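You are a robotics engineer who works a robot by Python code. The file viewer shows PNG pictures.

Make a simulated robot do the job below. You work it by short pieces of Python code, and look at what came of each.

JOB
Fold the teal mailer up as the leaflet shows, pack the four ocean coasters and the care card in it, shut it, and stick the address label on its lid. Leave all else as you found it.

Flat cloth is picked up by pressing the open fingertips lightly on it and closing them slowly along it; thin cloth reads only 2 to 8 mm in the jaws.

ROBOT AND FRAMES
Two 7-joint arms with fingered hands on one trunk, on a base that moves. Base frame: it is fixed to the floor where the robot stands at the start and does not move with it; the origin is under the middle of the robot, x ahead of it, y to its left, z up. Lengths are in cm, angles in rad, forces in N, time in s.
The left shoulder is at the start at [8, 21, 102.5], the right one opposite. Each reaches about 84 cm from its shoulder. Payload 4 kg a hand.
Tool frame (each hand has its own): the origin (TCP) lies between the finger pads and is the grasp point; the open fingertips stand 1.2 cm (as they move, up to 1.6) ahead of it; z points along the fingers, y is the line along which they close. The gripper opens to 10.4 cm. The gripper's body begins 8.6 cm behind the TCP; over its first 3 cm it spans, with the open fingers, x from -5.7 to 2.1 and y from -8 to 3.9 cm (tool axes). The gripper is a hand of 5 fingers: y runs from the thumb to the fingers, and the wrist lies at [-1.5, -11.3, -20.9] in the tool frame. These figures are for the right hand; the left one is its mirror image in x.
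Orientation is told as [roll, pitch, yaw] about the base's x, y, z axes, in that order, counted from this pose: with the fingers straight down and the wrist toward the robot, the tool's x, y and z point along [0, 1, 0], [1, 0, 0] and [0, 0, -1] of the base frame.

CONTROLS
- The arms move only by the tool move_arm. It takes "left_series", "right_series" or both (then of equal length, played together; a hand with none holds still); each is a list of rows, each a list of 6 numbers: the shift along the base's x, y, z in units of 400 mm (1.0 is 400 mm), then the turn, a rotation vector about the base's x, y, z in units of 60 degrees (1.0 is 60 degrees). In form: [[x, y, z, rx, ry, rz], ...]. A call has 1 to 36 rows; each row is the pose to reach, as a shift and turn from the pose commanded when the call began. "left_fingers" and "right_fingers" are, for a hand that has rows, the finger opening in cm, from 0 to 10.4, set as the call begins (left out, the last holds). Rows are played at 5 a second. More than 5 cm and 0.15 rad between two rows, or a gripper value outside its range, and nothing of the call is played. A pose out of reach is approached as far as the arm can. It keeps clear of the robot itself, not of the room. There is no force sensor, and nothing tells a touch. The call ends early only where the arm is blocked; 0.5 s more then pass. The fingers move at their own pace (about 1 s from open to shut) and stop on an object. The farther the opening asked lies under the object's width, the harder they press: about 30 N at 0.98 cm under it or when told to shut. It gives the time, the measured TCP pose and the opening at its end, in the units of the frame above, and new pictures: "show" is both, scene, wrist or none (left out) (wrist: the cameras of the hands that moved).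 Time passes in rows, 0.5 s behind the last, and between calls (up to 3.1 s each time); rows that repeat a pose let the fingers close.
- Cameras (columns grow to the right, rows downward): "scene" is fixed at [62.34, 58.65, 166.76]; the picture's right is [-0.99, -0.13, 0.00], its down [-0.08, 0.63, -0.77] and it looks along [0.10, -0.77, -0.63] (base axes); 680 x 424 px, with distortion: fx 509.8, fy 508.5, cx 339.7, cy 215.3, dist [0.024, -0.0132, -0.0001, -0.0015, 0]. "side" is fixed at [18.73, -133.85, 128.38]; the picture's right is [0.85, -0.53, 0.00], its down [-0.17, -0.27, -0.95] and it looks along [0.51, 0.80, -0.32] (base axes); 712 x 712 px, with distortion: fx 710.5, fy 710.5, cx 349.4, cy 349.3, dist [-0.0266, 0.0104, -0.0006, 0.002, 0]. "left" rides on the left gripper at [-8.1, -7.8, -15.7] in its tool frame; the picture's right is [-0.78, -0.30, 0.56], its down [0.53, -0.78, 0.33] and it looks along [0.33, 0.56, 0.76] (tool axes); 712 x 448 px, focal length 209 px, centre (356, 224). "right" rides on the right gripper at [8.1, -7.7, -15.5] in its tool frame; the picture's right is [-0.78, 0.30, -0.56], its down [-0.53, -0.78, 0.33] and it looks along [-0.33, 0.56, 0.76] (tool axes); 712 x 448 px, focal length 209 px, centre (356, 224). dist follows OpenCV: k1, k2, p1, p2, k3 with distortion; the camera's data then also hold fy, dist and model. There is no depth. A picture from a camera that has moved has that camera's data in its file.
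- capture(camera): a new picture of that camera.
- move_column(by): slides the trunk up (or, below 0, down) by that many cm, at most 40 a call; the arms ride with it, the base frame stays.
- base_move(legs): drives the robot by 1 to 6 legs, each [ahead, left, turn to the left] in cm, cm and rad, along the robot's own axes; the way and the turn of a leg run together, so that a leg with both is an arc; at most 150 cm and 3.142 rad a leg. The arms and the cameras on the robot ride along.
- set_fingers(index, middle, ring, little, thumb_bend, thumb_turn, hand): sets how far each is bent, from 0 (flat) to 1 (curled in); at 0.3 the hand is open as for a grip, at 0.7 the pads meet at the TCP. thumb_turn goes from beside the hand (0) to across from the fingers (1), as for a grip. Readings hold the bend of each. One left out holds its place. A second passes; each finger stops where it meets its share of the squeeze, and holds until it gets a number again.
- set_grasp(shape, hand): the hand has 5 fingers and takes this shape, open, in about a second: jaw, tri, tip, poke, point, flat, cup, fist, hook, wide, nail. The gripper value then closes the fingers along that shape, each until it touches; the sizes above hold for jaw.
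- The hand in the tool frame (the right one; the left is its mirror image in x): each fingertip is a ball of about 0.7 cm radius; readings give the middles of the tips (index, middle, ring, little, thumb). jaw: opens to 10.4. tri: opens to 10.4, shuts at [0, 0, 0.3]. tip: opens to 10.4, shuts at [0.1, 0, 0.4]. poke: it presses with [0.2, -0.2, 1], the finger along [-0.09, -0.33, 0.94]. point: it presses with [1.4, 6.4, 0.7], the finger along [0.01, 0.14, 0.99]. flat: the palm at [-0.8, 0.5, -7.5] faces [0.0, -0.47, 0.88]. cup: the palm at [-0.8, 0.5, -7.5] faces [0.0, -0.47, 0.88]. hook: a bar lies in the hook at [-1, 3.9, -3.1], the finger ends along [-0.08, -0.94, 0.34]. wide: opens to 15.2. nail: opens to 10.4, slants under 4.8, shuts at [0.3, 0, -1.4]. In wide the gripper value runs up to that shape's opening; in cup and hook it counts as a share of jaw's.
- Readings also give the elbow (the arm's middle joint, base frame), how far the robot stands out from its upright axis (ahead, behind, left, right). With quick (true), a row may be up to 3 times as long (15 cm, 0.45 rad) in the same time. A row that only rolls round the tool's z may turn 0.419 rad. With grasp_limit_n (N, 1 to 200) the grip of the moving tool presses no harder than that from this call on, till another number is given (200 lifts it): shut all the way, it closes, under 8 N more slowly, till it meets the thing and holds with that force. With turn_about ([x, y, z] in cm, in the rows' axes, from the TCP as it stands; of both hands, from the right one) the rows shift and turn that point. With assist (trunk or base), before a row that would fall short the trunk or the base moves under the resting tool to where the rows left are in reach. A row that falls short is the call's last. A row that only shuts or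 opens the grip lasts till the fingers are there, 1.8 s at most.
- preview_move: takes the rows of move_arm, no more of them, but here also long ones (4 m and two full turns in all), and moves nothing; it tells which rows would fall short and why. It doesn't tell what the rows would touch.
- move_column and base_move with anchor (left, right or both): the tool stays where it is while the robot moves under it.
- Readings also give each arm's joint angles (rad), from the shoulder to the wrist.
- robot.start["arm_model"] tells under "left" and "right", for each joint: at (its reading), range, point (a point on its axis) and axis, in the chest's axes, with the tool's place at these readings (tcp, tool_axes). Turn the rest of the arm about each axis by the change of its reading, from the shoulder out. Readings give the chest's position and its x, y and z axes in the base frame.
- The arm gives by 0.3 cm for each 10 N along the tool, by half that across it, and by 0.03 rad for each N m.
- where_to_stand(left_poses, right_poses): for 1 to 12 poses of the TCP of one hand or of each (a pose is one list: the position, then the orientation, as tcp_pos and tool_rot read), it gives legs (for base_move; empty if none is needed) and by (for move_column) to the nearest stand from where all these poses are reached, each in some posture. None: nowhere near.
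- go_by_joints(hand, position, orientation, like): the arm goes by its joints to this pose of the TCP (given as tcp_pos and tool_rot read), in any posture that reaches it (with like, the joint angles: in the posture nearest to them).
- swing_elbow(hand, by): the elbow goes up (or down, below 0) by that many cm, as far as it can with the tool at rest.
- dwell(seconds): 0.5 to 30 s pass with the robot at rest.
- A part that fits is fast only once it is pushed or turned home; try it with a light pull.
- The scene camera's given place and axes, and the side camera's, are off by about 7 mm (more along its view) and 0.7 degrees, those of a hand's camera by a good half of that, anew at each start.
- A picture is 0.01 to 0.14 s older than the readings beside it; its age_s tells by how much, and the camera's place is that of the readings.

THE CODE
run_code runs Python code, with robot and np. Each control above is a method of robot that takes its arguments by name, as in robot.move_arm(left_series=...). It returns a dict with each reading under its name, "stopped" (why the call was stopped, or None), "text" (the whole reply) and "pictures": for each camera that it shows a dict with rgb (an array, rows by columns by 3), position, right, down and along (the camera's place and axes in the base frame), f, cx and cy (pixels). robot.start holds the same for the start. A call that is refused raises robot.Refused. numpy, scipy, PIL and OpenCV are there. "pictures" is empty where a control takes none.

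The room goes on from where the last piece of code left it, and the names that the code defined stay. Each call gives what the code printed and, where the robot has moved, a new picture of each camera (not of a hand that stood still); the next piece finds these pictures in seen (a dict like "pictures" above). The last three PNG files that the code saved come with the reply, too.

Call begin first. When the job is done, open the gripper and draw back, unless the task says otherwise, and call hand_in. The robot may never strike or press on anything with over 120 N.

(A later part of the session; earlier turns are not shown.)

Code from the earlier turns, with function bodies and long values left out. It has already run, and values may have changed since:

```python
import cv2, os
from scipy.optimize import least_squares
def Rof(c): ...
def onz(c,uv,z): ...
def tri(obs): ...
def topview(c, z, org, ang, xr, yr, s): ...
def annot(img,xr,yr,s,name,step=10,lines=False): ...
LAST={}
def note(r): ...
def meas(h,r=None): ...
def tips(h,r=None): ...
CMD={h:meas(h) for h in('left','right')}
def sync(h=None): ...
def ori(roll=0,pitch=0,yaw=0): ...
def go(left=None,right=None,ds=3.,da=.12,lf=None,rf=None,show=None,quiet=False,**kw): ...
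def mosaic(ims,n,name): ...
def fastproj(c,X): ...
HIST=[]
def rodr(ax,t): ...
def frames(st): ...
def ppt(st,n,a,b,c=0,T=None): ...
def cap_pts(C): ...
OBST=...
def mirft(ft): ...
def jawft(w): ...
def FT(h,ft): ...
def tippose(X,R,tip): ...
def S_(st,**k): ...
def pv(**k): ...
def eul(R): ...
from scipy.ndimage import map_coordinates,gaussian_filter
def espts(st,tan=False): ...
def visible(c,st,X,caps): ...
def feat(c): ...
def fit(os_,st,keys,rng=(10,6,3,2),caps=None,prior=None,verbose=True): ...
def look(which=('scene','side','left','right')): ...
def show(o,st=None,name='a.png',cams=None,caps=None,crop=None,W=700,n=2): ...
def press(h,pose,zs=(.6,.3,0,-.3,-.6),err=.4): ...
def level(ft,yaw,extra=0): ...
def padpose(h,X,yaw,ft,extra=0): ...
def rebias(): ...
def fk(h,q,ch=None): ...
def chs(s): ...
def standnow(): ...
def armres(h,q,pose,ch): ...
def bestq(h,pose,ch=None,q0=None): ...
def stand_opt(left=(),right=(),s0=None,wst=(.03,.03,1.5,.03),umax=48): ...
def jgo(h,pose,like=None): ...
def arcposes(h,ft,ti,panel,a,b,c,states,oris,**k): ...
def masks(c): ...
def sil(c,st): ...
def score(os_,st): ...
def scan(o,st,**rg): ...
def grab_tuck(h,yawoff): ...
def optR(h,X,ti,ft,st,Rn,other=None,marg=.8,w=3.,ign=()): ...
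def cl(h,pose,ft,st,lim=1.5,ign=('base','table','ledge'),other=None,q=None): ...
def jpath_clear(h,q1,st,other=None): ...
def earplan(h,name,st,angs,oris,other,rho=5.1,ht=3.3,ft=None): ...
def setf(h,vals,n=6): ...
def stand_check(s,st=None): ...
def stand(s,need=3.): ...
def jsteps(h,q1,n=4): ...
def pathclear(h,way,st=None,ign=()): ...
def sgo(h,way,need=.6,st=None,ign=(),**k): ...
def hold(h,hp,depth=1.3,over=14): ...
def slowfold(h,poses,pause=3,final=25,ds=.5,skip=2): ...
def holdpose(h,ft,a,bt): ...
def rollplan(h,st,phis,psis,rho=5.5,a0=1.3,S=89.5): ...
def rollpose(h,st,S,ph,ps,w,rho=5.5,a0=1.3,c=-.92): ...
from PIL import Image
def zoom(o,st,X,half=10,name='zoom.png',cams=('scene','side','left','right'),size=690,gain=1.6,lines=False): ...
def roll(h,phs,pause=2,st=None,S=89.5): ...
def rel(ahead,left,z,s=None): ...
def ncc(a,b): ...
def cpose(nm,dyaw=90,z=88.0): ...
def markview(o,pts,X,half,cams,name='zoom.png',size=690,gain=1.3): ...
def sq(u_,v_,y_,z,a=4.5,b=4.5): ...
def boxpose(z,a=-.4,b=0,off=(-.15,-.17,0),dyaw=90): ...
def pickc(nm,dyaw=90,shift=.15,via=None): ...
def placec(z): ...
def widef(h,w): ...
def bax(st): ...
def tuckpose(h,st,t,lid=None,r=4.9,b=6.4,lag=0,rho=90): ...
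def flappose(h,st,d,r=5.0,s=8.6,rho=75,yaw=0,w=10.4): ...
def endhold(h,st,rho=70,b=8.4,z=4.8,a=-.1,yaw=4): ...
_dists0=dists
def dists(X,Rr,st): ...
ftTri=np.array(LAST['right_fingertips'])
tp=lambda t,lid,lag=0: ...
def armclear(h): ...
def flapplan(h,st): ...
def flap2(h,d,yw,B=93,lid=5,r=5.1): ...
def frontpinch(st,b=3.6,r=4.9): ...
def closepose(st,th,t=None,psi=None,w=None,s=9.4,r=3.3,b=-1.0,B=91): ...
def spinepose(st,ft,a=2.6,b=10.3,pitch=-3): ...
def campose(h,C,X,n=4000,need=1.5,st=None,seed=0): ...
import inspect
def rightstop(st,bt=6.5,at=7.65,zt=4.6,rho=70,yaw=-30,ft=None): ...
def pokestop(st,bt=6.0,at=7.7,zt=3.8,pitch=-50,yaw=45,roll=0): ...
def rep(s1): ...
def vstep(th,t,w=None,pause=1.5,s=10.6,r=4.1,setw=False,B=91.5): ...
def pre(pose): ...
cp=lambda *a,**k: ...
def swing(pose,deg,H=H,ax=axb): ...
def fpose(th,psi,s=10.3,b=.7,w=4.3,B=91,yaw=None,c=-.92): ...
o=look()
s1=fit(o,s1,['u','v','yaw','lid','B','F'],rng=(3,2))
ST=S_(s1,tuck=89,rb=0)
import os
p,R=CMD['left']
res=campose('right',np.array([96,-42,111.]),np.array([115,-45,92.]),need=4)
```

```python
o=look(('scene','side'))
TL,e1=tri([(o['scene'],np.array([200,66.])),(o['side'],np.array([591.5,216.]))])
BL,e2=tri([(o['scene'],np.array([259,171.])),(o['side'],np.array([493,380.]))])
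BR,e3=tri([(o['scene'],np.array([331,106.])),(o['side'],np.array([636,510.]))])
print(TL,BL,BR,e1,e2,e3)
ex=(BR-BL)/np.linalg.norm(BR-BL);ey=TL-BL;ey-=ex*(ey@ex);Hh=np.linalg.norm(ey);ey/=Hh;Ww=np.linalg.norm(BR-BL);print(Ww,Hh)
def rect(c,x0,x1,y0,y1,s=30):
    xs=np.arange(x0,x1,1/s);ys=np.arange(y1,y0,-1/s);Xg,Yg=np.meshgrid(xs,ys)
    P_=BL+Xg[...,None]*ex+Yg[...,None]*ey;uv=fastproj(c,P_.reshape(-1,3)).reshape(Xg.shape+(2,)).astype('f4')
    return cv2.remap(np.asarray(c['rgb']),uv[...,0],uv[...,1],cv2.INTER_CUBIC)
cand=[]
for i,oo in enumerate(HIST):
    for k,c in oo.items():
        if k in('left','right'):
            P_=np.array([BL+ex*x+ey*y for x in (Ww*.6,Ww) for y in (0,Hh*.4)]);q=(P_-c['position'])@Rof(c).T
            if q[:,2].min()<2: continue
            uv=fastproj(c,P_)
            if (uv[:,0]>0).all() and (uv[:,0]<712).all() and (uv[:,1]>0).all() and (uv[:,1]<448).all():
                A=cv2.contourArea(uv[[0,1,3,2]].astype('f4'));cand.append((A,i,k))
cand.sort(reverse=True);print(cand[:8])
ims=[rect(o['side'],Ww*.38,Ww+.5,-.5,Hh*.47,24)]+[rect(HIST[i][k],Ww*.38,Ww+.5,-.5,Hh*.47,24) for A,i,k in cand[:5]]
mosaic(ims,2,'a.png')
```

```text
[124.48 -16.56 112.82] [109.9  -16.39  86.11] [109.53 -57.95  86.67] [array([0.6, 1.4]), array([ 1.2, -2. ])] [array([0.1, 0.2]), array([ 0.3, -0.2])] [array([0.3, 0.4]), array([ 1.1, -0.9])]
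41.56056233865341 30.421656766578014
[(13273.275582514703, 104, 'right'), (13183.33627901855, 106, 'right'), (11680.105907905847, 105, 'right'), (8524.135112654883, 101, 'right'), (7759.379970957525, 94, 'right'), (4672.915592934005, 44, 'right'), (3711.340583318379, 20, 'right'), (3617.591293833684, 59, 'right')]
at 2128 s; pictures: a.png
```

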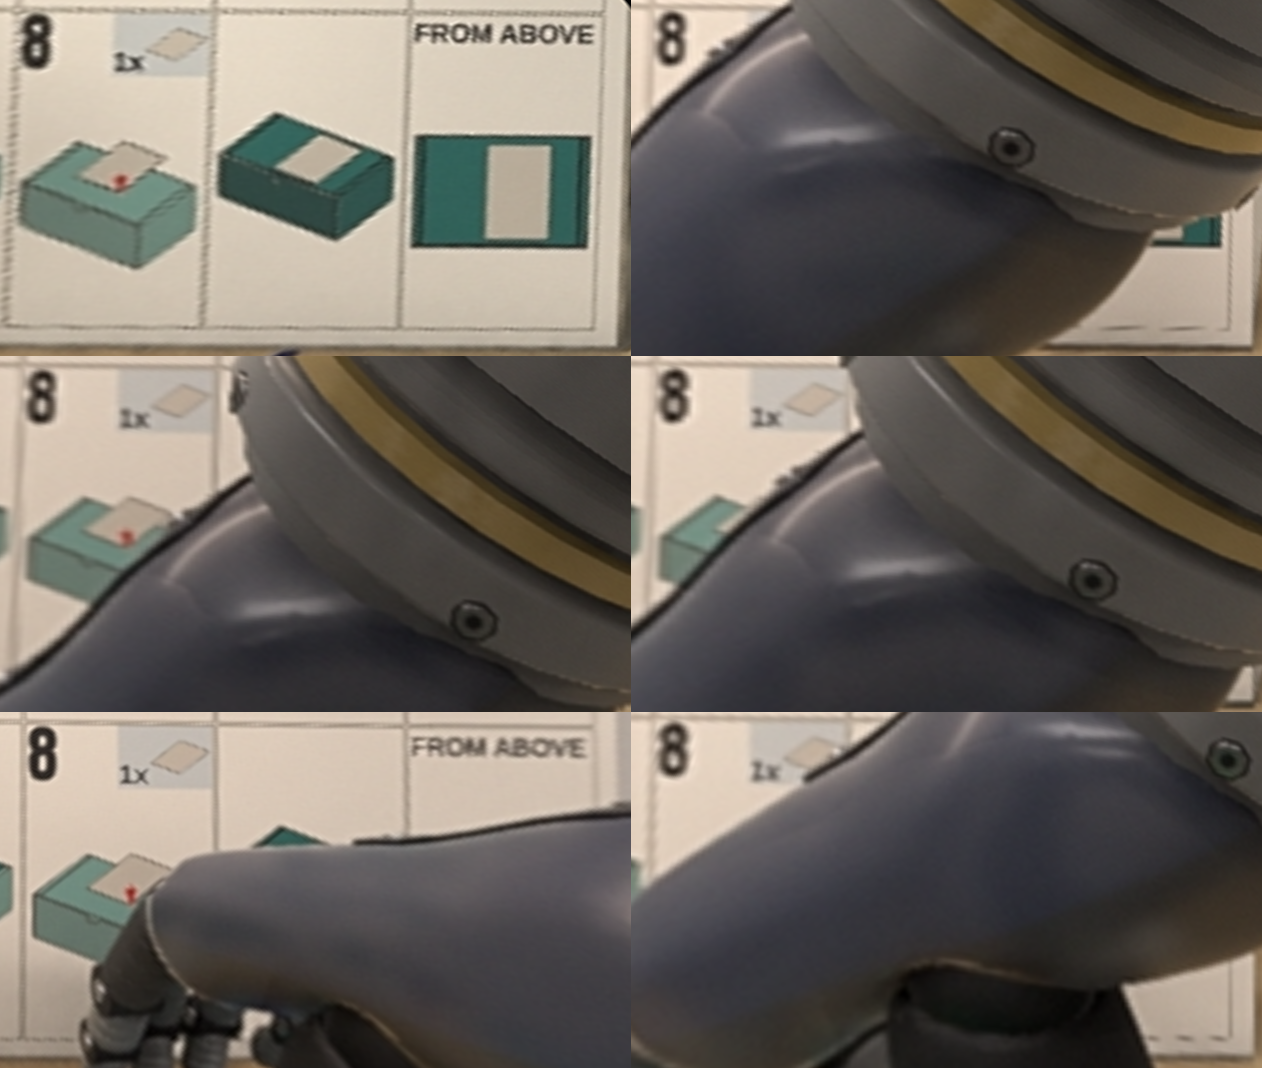

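```python
XL=np.array([118.5,0,93.7]);cand=[]
for i,oo in enumerate(HIST):
    for k,c in oo.items():
        if k in('left','right'):
            P_=np.array([XL+[x,y,0] for x in (-4,4) for y in (-6,6)]);q=(P_-c['position'])@Rof(c).T
            if q[:,2].min()<2: continue
            uv=fastproj(c,P_);m=uv.mean(0)
            if (uv[:,0]>0).all() and (uv[:,0]<712).all() and (uv[:,1]>0).all() and (uv[:,1]<448).all():
                xx=(m[0]-356)*(1 if k=='right' else -1)
                if xx>-30 and m[1]>150: continue
                cand.append((round(float(np.linalg.norm(XL-c['position'])),1),i,k,c['position'].round(0).tolist()))
cand.sort();print(cand[:14])
ims=[]
for d,i,k,_ in cand[:6]:
    c=HIST[i][k];uv=fastproj(c,XL[None])[0];r=11*209/d
    ims.append(np.array(Image.fromarray(np.asarray(c['rgb'])).transform((460,460),Image.EXTENT,(uv[0]-r*1.3,uv[1]-r*1.3,uv[0]+r*1.3,uv[1]+r*1.3),Image.BICUBIC)))
mosaic(ims,3,'a.png')
zoom(o,None,XL+[0,0,-2],half=10,cams=('scene','side'),gain=1.3)
```

```text
[(37.9, 134, 'left', [93.0, 3.0, 122.0]), (38.3, 28, 'left', [87.0, 21.0, 102.0]), (38.4, 141, 'left', [93.0, 4.0, 122.0]), (38.5, 27, 'left', [89.0, 22.0, 103.0]), (39.2, 139, 'right', [81.0, -5.0, 105.0]), (39.4, 23, 'left', [92.0, 27.0, 104.0]), (39.5, 25, 'left', [92.0, 27.0, 103.0]), (39.5, 26, 'left', [92.0, 27.0, 103.0]), (39.6, 24, 'left', [92.0, 27.0, 103.0]), (39.7, 21, 'left', [92.0, 27.0, 104.0]), (39.7, 22, 'left', [92.0, 27.0, 104.0]), (40.8, 135, 'right', [79.0, 8.0, 101.0]), (41.4, 142, 'left', [89.0, 3.0, 123.0]), (43.4, 155, 'left', [78.0, 1.0, 110.0])]
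at 2128 s; pictures: a.png, zoom.png
```

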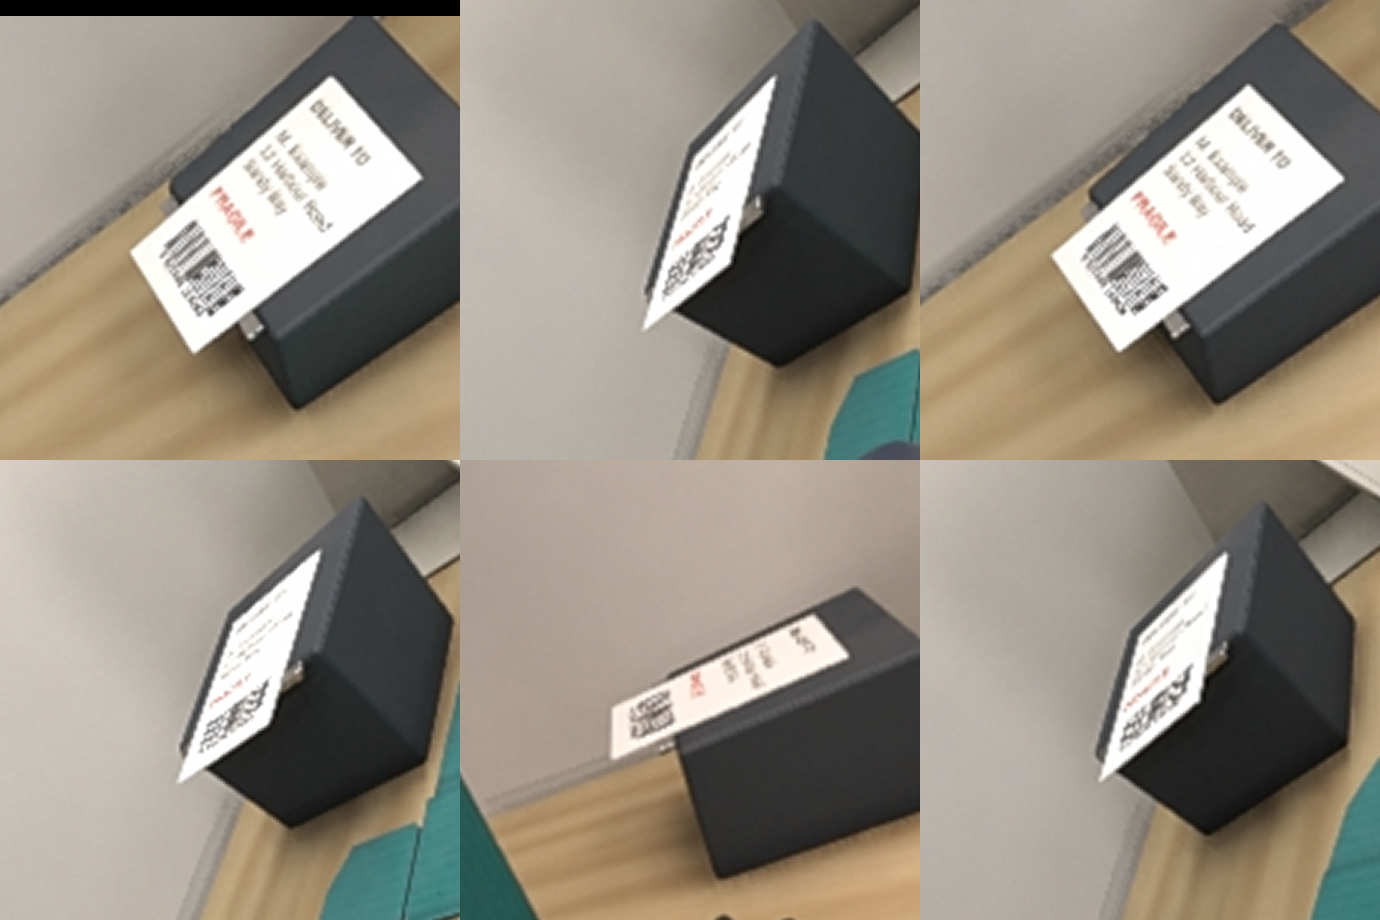

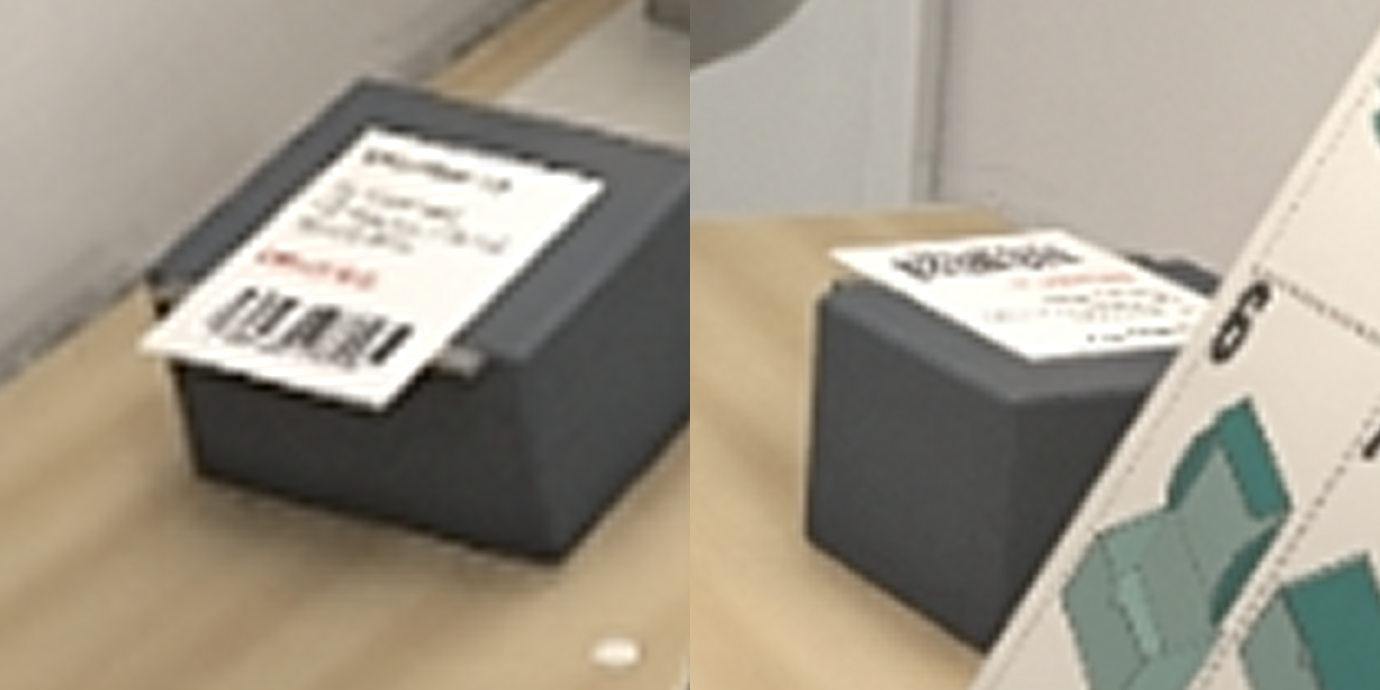

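```python
def labR(x): return rodr((0,0,1),np.radians(x[3]))@rodr((0,1,0),np.radians(x[4]))@rodr((1,0,0),np.radians(x[5]))
def labpt(x,l,w,c=0): return np.array(x[:3])+labR(x)@np.array([l,w,c],float)   # l: toward the free (barcode) end
def labq(x): L,W=x[6]/2,x[7]/2;return np.array([labpt(x,a*L,b*W) for a,b in((1,1),(1,-1),(-1,-1),(-1,1))])
def labedges(x,n=14):
    Q=labq(x);t=np.linspace(.06,.94,n)[:,None];return np.concatenate([Q[i]+(Q[(i+1)%4]-Q[i])*t for i in range(4)]),np.concatenate([np.tile(Q[(i+1)%4]-Q[i],(n,1)) for i in range(4)])
def occl(c,X,caps):
    if not caps: return np.zeros(len(X),bool)
    Y,Ry,_=cap_pts(caps);C=np.array(c['position']);k=np.linalg.norm(Y-C,axis=1)>Ry+1.5;Y,Ry=Y[k],Ry[k]
    D=X-C;L=np.linalg.norm(D,axis=1);D=D/L[:,None];t=np.clip((Y-C)@D.T,0,L[None]);P_=C+t[...,None]*D[None]
    return (np.linalg.norm(P_-Y[:,None],axis=2)<Ry[:,None]+.1).any(0)
def labfit(cs,x0,free=range(8),rng=(6,4,2.5,2),sig=(3,3,3,20,20,20,.5,.5),verbose=True):
    x=np.array(x0,float);free=list(free);sg=np.array(sig)[free];xx0=x.copy()
    for N in rng:
        X,Tn=labedges(x);M=[]
        for c in cs:
            g=np.asarray(c['rgb']).astype('f4').min(2);uv=fastproj(c,X);t=fastproj(c,X+.01*Tn)-uv;t/=np.linalg.norm(t,axis=1)[:,None];n=np.c_[-t[:,1],t[:,0]]
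            cen=fastproj(c,x[None,:3])[0];n*=np.sign(((uv-cen)*n).sum(1))[:,None]
            k=np.arange(-N-1,N+1.01,.25);Q=uv[:,None]+k[None,:,None]*n[:,None];v=map_coordinates(g,[Q[...,1],Q[...,0]],order=1,mode='nearest')
            d=(v[:,:-6]-v[:,6:])*(v[:,:-6]>.72*np.percentile(v,90));kk=k[3:-3];j=(d*np.exp(-.3*(kk/N)**2)).argmax(1);dm=d[np.arange(len(j)),j]
            ok=(dm>22)&(j>0)&(j<len(kk)-1)&~occl(c,X,c.get('caps'))&(uv[:,0]>3)&(uv[:,1]>3)&(uv[:,0]<g.shape[1]-4)&(uv[:,1]<g.shape[0]-4)
            i=np.where(ok)[0];M.append((c,i,(uv+kk[j,None]*n)[i],n[i]))
        def f(y):
            z=x.copy();z[free]=y;X=labedges(z)[0]
            return np.concatenate([((fastproj(c,X[i])-q)*n).sum(1) for c,i,q,n in M if len(i)]+[(y-xx0[free])/sg])
        so=least_squares(f,x[free],loss='cauchy',f_scale=max(1,N/3));x[free]=so.x
    if verbose: print('label',x.round(2),'med %.2f'%np.median(abs(so.fun)),[len(m[1]) for m in M])
    return x
csL=[o['scene'],o['side']]+[HIST[i][k] for i,k in((134,'left'),(28,'left'),(141,'left'),(139,'right'),(23,'left'),(142,'left'))]
LB=labfit(csL,[119.2,-.6,93.8,97,0,0,11.2,7.6]);print(labq(LB).round(2))
oo={str(i):c for i,c in enumerate(csL)}
markview(oo,[labq(LB)],LB[:3],10,[str(i) for i in (0,1,2,3,5,7)],size=500)
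```

```text
label [118.07  -1.37  93.65  96.97   0.01  -0.56  11.43   7.65] med 0.26 [56, 48, 56, 55, 56, 56, 56, 56]
[[113.58   3.84  93.61]
 [121.17   4.77  93.68]
 [122.56  -6.58  93.69]
 [114.97  -7.51  93.61]]
at 2128 s; pictures: zoom.png
```

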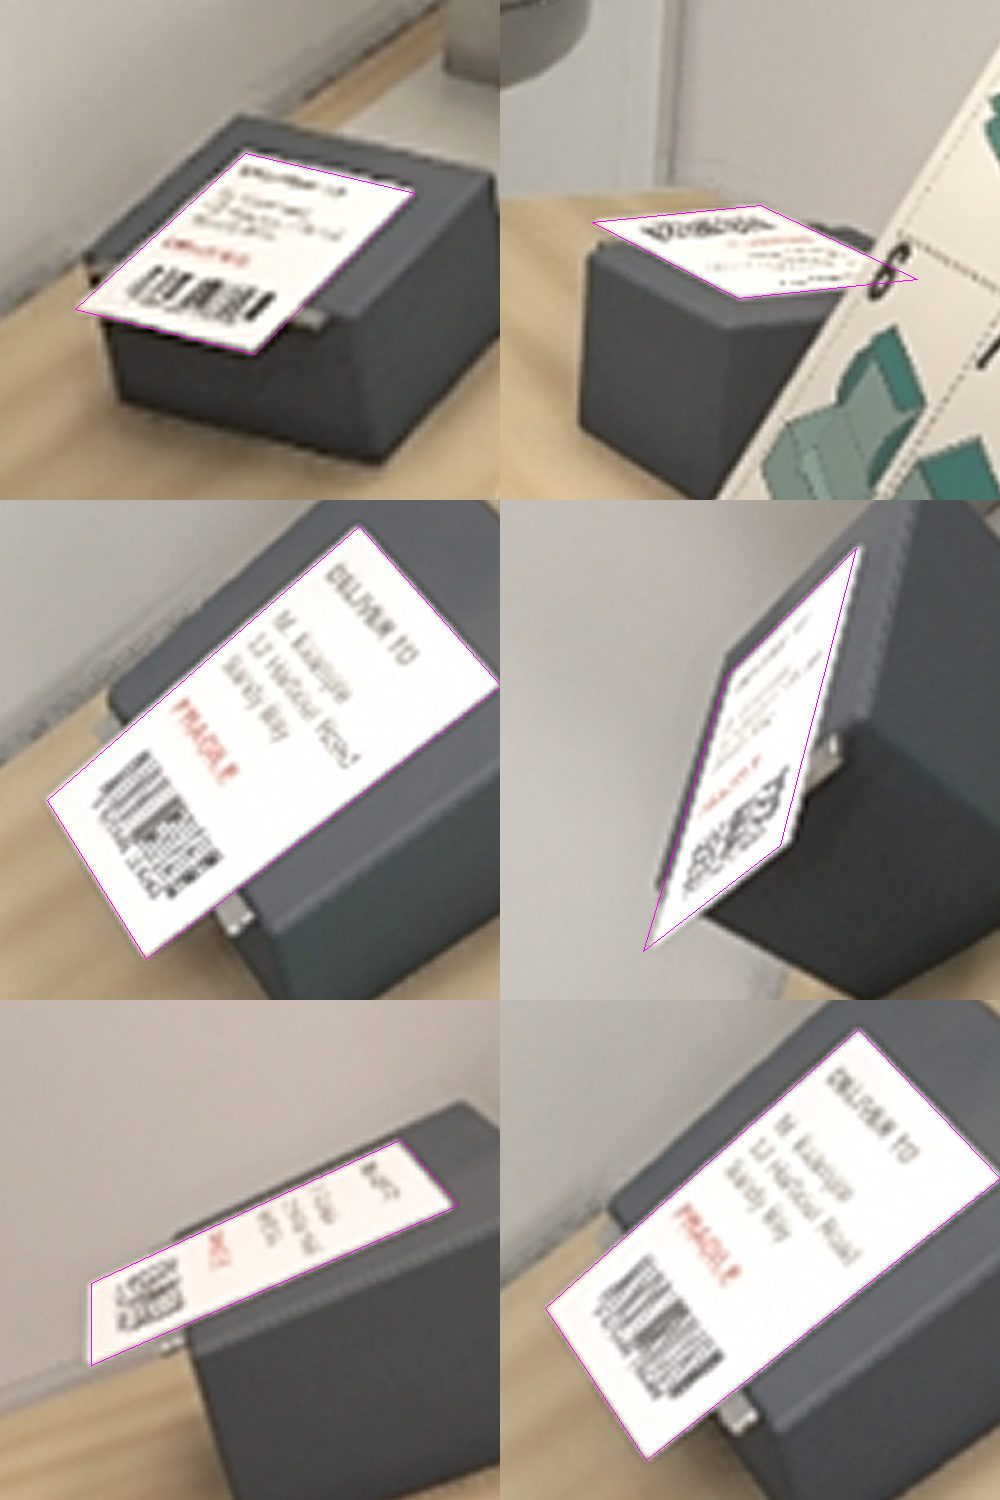

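```python
def mv2px(c,X,half,size,xy):
    uv=fastproj(c,np.array([X]))[0];d=np.linalg.norm(np.array(X)-c['position']);r=max(20,half*c['f']/d);return uv-r+np.array(xy,float)*2*r/size
X0=LB[:3]
def T_(pts):
    X,e=tri([(csL[i],mv2px(csL[i],X0,10,500,xy)) for i,xy in pts]);return ((X-X0)@labR(LB)).round(2),X.round(1),[np.abs(x).max() for x in e]
print('plate near front corner',T_([(0,(316,323)),(2,(229,430)),(3,(336,270)),(5,(160,343)),(7,(236,430))]))
print('body near top front',T_([(0,(350,315)),(2,(270,430)),(3,(350,222)),(5,(196,345)),(7,(280,430))]))
print('body near bottom front',T_([(0,(383,462)),(1,(80,425))]))
print('body far bottom front',T_([(0,(118,400)),(3,(208,418))]))
def lbox(l0,l1,w0,w1,c0,c1):
    A=[np.array([labpt(LB,l,w,c) for l,w in((l0,w0),(l0,w1),(l1,w1),(l1,w0))]) for c in(c0,c1)];return A+[np.array([A[0][i],A[1][i]]) for i in range(4)]
markview(oo,lbox(-9,2.1,-5.9,5.9,-7.65,-.1)+lbox(2.1,3.0,-4.8,4.8,-.6,-.3),LB[:3],10,[str(i) for i in (0,1,2,3,5,6)],size=500,gain=2)
```

```text
plate near front corner (array([ 3.26,  4.81, -0.12]), array([112.9,   1.3,  93.5]), [np.float64(0.5), np.float64(0.5), np.float64(2.7), np.float64(1.5), np.float64(0.9)])
body near top front (array([ 2.29,  5.71, -0.1 ]), array([112.1,   0.2,  93.5]), [np.float64(0.3), np.float64(0.6), np.float64(1.1), np.float64(0.7), np.float64(1.2)])
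body near bottom front (array([ 2.07,  5.9 , -7.16]), array([112. ,  -0. ,  86.4]), [np.float64(0.1), np.float64(0.2)])
body far bottom front (array([ 7.96,  0.54, -0.33]), array([116.6,   6.5,  93.3]), [np.float64(3.9), np.float64(10.6)])
at 2128 s; pictures: zoom.png
```

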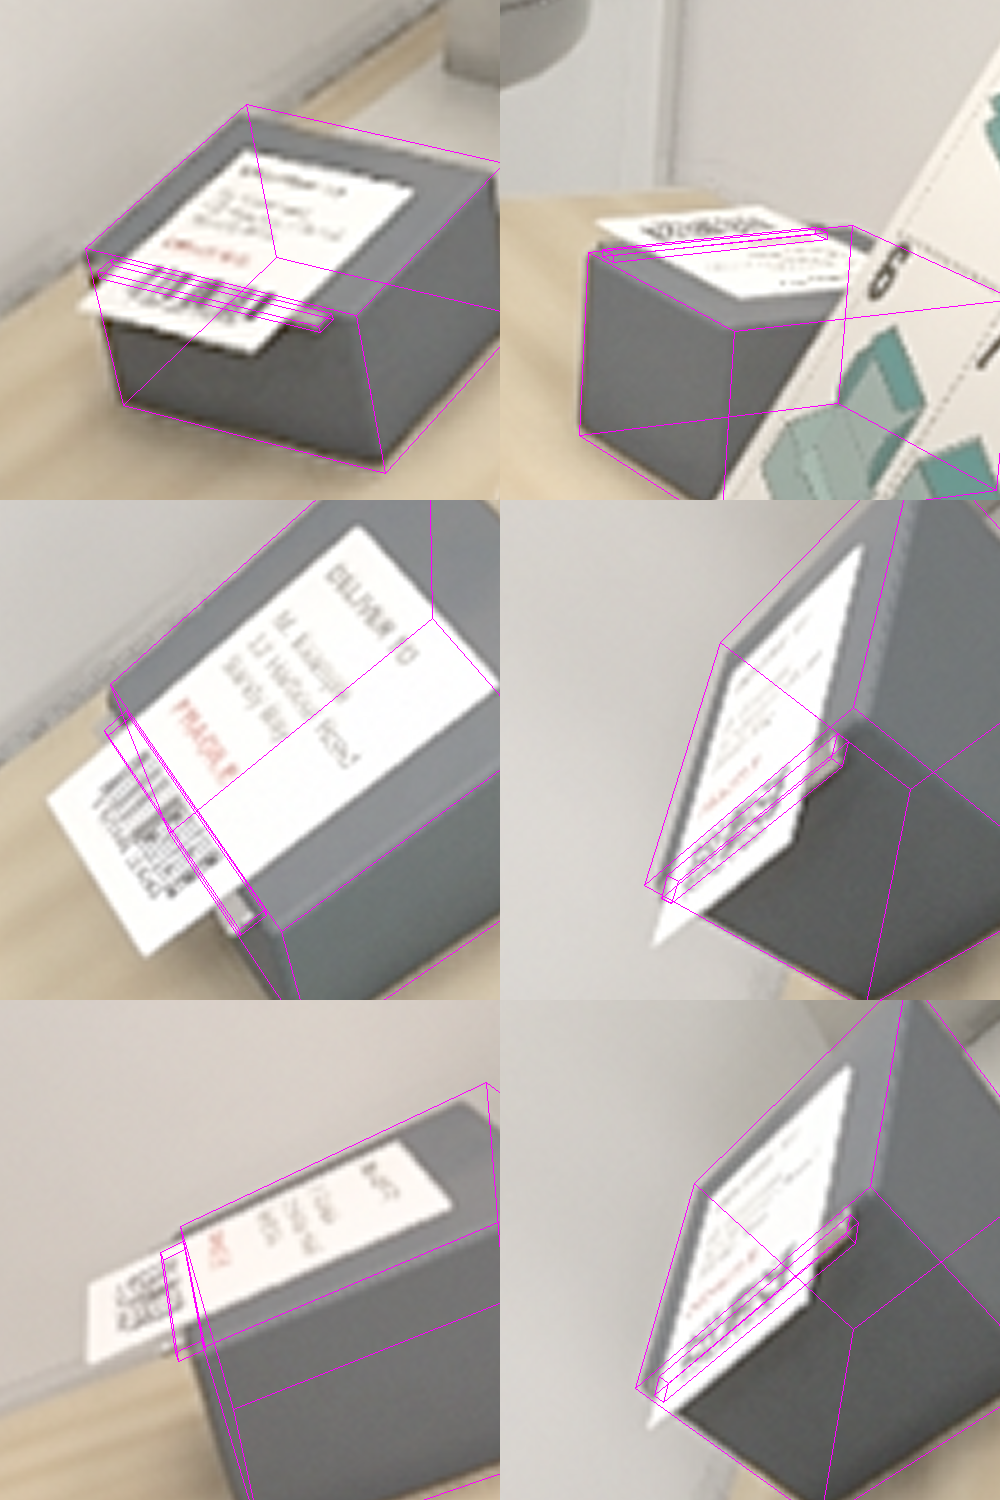

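```python
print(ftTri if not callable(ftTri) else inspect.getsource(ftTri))
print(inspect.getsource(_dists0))
def labgrasp(x,pitch=-62,dyaw=0,l=4.55,w=0):
    R=ori(0,pitch,x[3]-180+dyaw);return tippose(labpt(x,l,w),R,[0,-.3,.35])
for pt,dy in ((-62,0),(-62,20),(-58,0)):
    g=labgrasp(LB,pt,dy);print(pt,dy,g[0].round(1))
    s,qs=stand_opt(left=[g,(g[0]+[0,4,8],g[1])],s0=[46,20,-.4,118])
    print(cl('left',g,FT('left',jawft(2.5)),ST,lim=4,ign=(),q=None))
    X,Rr,N=cap_pts([(lambda pts:(pts[3],pts[5],4.8,'fore'))(fk('left',qs[0],chs(s))[2])]);D=dists(X,Rr,ST);print({k:round(float(d.min()),1) for k,d in D.items() if d.min()<8},fk('left',qs[0],chs(s))[2][3])
```

```text
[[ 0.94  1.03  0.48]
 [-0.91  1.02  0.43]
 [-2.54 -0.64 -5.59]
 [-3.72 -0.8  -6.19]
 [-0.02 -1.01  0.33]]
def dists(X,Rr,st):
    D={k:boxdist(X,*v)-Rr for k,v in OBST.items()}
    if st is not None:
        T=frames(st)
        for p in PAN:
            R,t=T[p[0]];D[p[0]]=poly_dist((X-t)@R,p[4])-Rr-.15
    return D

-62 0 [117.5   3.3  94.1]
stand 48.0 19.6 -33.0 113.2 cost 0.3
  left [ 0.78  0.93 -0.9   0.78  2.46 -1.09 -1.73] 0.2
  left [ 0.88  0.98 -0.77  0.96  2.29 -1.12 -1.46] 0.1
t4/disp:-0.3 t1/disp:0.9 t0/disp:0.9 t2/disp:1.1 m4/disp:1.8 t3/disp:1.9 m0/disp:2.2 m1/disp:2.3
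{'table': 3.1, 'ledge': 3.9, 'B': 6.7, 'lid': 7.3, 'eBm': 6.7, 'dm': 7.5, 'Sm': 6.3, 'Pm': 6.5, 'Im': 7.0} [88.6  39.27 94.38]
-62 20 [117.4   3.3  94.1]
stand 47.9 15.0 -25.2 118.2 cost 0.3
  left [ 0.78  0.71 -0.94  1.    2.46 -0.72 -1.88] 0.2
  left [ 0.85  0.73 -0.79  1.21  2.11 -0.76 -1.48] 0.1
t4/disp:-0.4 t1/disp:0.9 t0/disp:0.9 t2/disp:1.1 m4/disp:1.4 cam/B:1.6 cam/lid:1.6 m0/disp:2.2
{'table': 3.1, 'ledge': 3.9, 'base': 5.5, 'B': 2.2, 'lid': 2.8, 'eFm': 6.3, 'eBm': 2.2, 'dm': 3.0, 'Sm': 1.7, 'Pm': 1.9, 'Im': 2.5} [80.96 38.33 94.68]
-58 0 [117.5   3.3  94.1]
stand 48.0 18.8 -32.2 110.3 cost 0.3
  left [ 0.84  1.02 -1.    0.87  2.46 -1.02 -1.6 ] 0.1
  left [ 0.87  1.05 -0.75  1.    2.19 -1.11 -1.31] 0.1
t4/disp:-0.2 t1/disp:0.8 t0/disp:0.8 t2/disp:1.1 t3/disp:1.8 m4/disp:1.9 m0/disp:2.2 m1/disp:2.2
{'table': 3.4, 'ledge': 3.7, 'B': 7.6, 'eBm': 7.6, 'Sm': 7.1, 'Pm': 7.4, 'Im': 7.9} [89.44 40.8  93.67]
at 2128 s; pictures: none, as the robot has not moved
```

```python
print(onz(o['side'],np.array([146,480.]),0),onz(o['side'],np.array([200,421.]),0))
print(meas('left')[0],eul(meas('left')[1]),LAST['left_joint angles']);print(meas('right')[0],eul(meas('right')[1]),LAST['right_joint angles'])
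sn=standnow();hd=np.degrees(sn[2])
cR=(rel(42,-14,110),ori(10,-15,hd+15));cL=(rel(44,22,110),ori(0,-30,hd-35))
for h,c in(('right',cR),('left',cL)):
    print(h,c[0].round(1),pathclear(h,[c],ST));pv(**{h:[c]})
```

```text
[ 38.4  120.97   0.  ] [ 58.17 169.71   0.  ]
[ 75.55  26.64 111.99] [-0. -4. 10.] [0.609, 1.707, -1.239, 1.491, 1.515, -1.21, 0.251]
[ 95.66  -7.05 104.36] [28. 12. 73.] [1.314, 1.494, -1.293, 1.492, 1.972, -1.475, -0.016]
right [ 81.8   2.7 110. ] (7.9, 'wrist', 'leaf', '1/9')
every row is in reach
left [ 56.2  28.1 110. ] (19.5, 't0', 'Sm', '1/10')
every row is in reach
at 2128 s; pictures: scene, side
```

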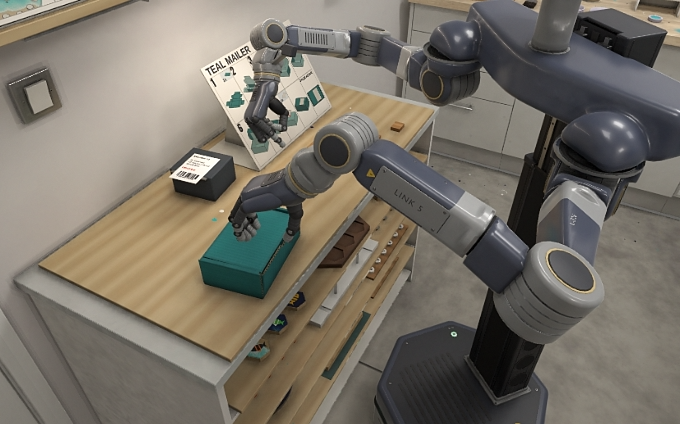

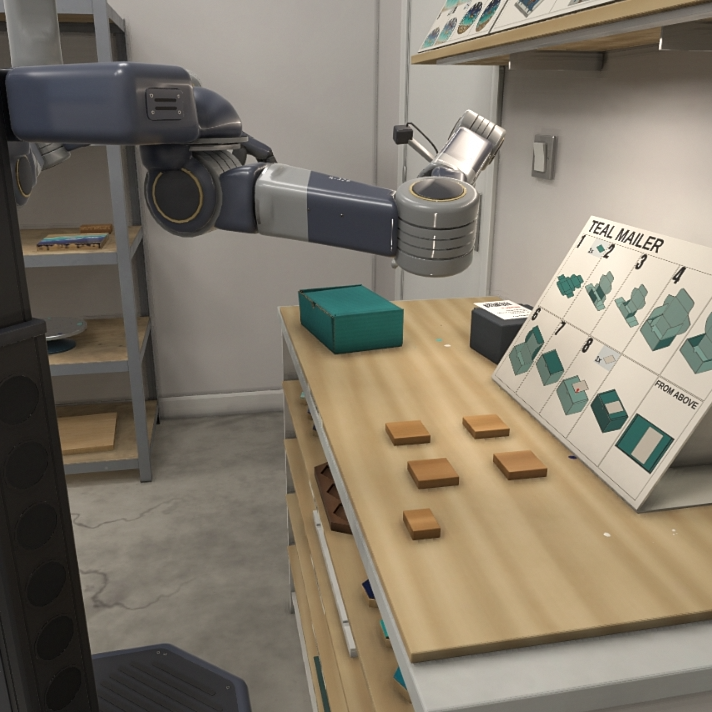

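```python
sgo('left',[cL],st=ST);sgo('right',[cR],st=ST)
g=labgrasp(LB,-58,0)
sL=np.array([47.5,19,np.radians(-32),115])
print(bestq('left',g,chs(sL)))
stand(sL)
print(meas('left')[0],meas('right')[0],LAST['left_joint angles'])
r=note(robot.set_grasp(shape='tri',hand='left'))
o=look(('scene','side'));s1=fit(o,ST,['u','v','yaw','lid'],rng=(3,2))
```

```text
(array([ 0.74,  0.95, -0.85,  0.72,  2.37, -1.12, -1.71]), np.float64(0.18619482367777074))
sweep (10.4, 'left', 't4', 'lid')
stand now [47.22 19.12] -31.4 115.2
[ 96.56  14.68 105.97] [ 75.88 -14.91 105.97] [1.548, 1.162, -1.164, 2.152, 1.573, -0.955, -0.141]
u=91.7(0.0) v=12.5(0.1) yaw=-170.6(0.2) lid=88.6(0.5) | med 0.35 n 343
at 2140 s; pictures: scene, right, left, side
```

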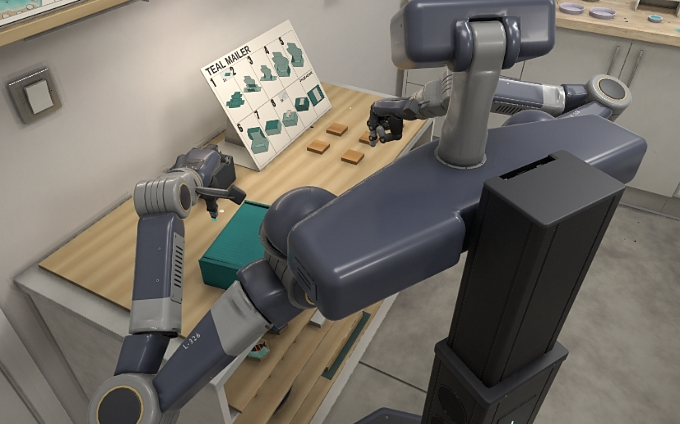

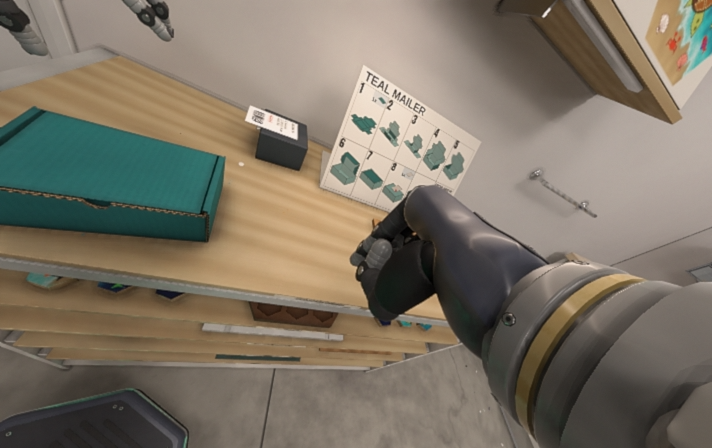

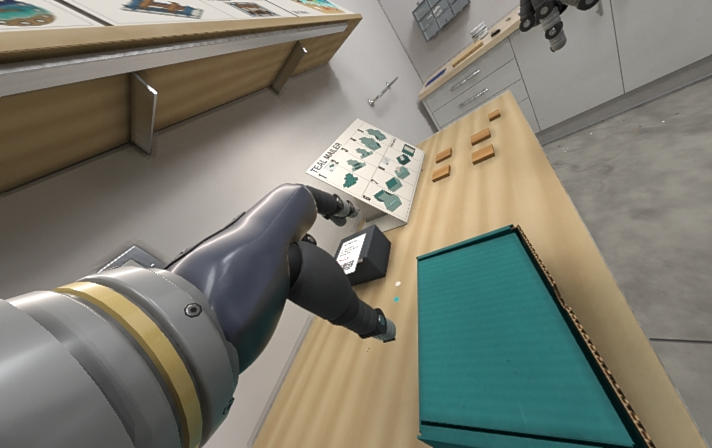

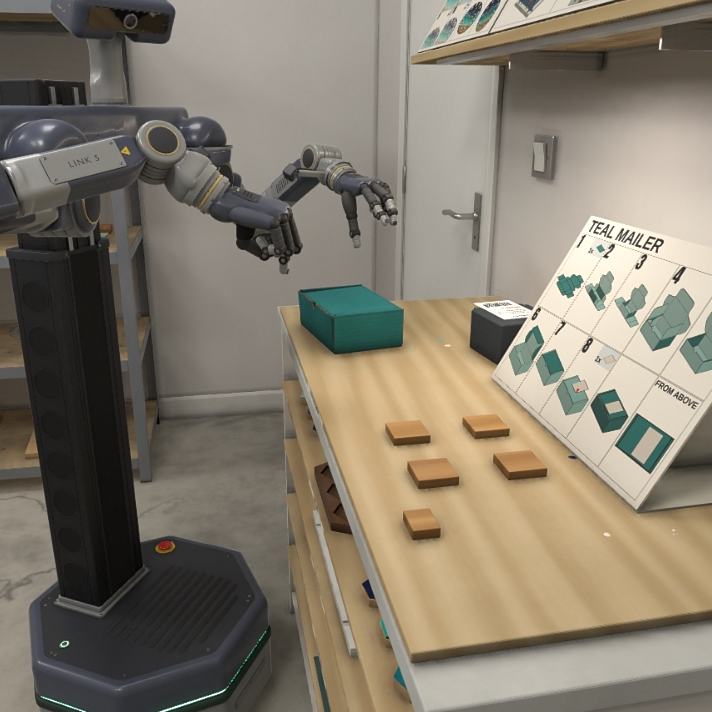

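```python
ld=labR(LB)[:,0]
go(left=CMD['left'],lf=3.2,quiet=True);note(robot.dwell(seconds=.5))
way=[(g[0]+ld*7+[-3,0,11],g[1])]
print(pathclear('left',way,ST));pv(left=way)
sgo('left',way,st=ST,quiet=False);print(armclear('left'),fk('left',LAST['left_joint angles'])[2][3])
print(LAST['left_fingertips'])
```

```text
(10.2, 't4', 'B', '1/9')
every row is in reach
left tcp [113.5   10.08 105.14] err [-0.15 -0.15  0.06] rot err 0.5 w 3.2 q [0.997, 0.958, -0.829, 1.168, 2.213, -1.108, -1.297]
[(6.44, 'upper', 'ledge'), (7.14, 'fore', 'ledge')] [85.69 44.59 96.58]
[[-0.88, 2.27, 0.4], [0.93, 2.27, 0.34], [2.52, -0.66, -5.53], [3.74, -0.79, -6.26], [0.01, -2.41, 0.33]]
at 2145 s; pictures: scene, left, side
```

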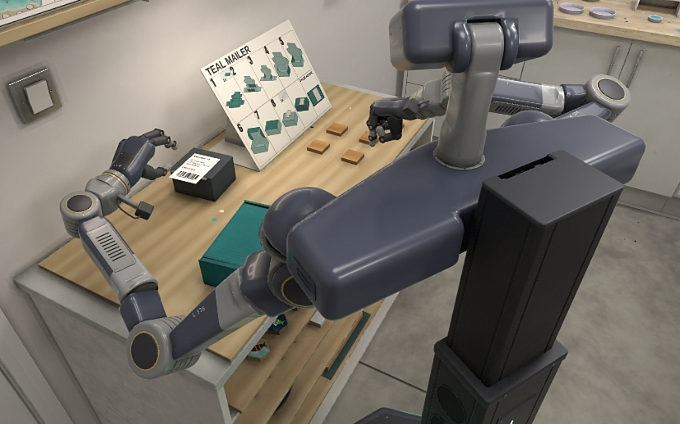

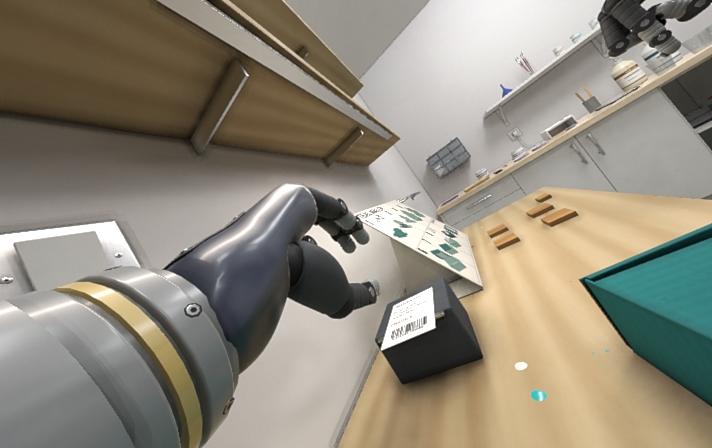

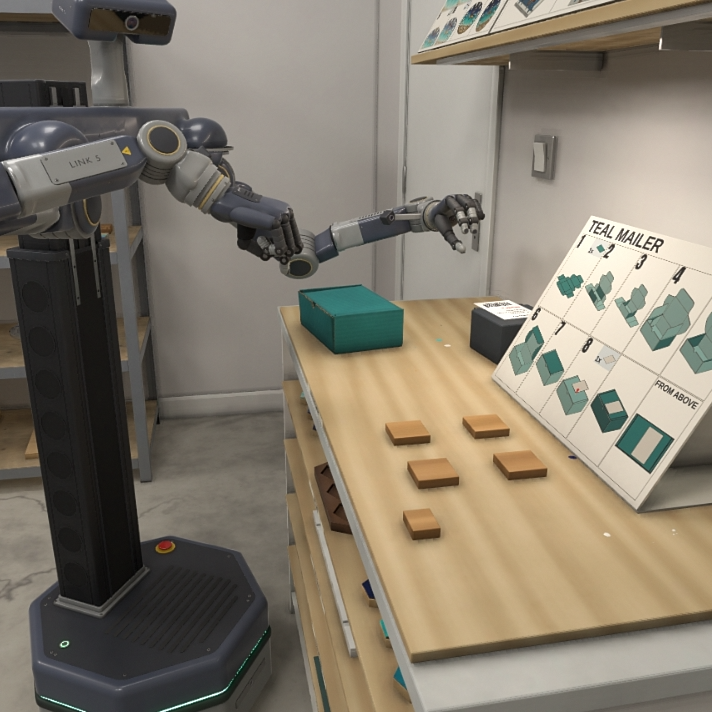

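```python
r=note(robot.swing_elbow(hand='left',by=9));sync('left');print(fk('left',LAST['left_joint angles'])[2][3],LAST['left_joint angles'])
for dz in (6,2.5,0):
    way=[(g[0]+ld*4.5+[0,0,dz],g[1])]
    sgo('left',way,st=ST,ds=1.5);print(dz,armclear('left'),fk('left',LAST['left_joint angles'])[2][3].round(1),LAST['left_joint angles'])
    if dz==6:o6=look(('left',))
o=look(('scene','side','left','right'))
LB2=labfit([o['scene'],o['side'],o['left'],o6['left'],o['right']],LB,free=range(6))
markview(o,[labq(LB2)]+list(tips('left')[[0,1,4]]),labpt(LB,5,0),9,['scene','side','left','right'])
print(((tips('left')-LB2[:3])@labR(LB2)).round(2))
```

```text
[ 86.77  50.28 104.05] [1.147, 1.21, -1.34, 1.168, 2.789, -0.932, -1.566]
6 [] [88.2 43.8 99.1] [0.923, 1.051, -1.037, 0.902, 2.496, -1.084, -1.581]
2.5 [(6.92, 'upper', 'ledge'), (7.06, 'fore', 'table')] [87.2 42.6 97.5] [0.888, 0.986, -0.981, 0.834, 2.449, -1.133, -1.649]
0 [(4.83, 'fore', 'table'), (5.05, 'wrist', 'table')] [86.9 41.8 96.8] [0.862, 0.956, -0.962, 0.773, 2.443, -1.164, -1.71]
label [118.09  -1.5   93.86  96.7    0.43  -0.72  11.43   7.65] med 0.25 [46, 50, 54, 56, 56]
[[ 7.86  0.94  1.94]
 [ 7.91 -0.87  1.96]
 [14.44 -2.45  2.61]
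 [15.13 -3.67  2.88]
 [10.42  0.09 -1.98]]
at 2149 s; pictures: scene, left, side, zoom.png
```

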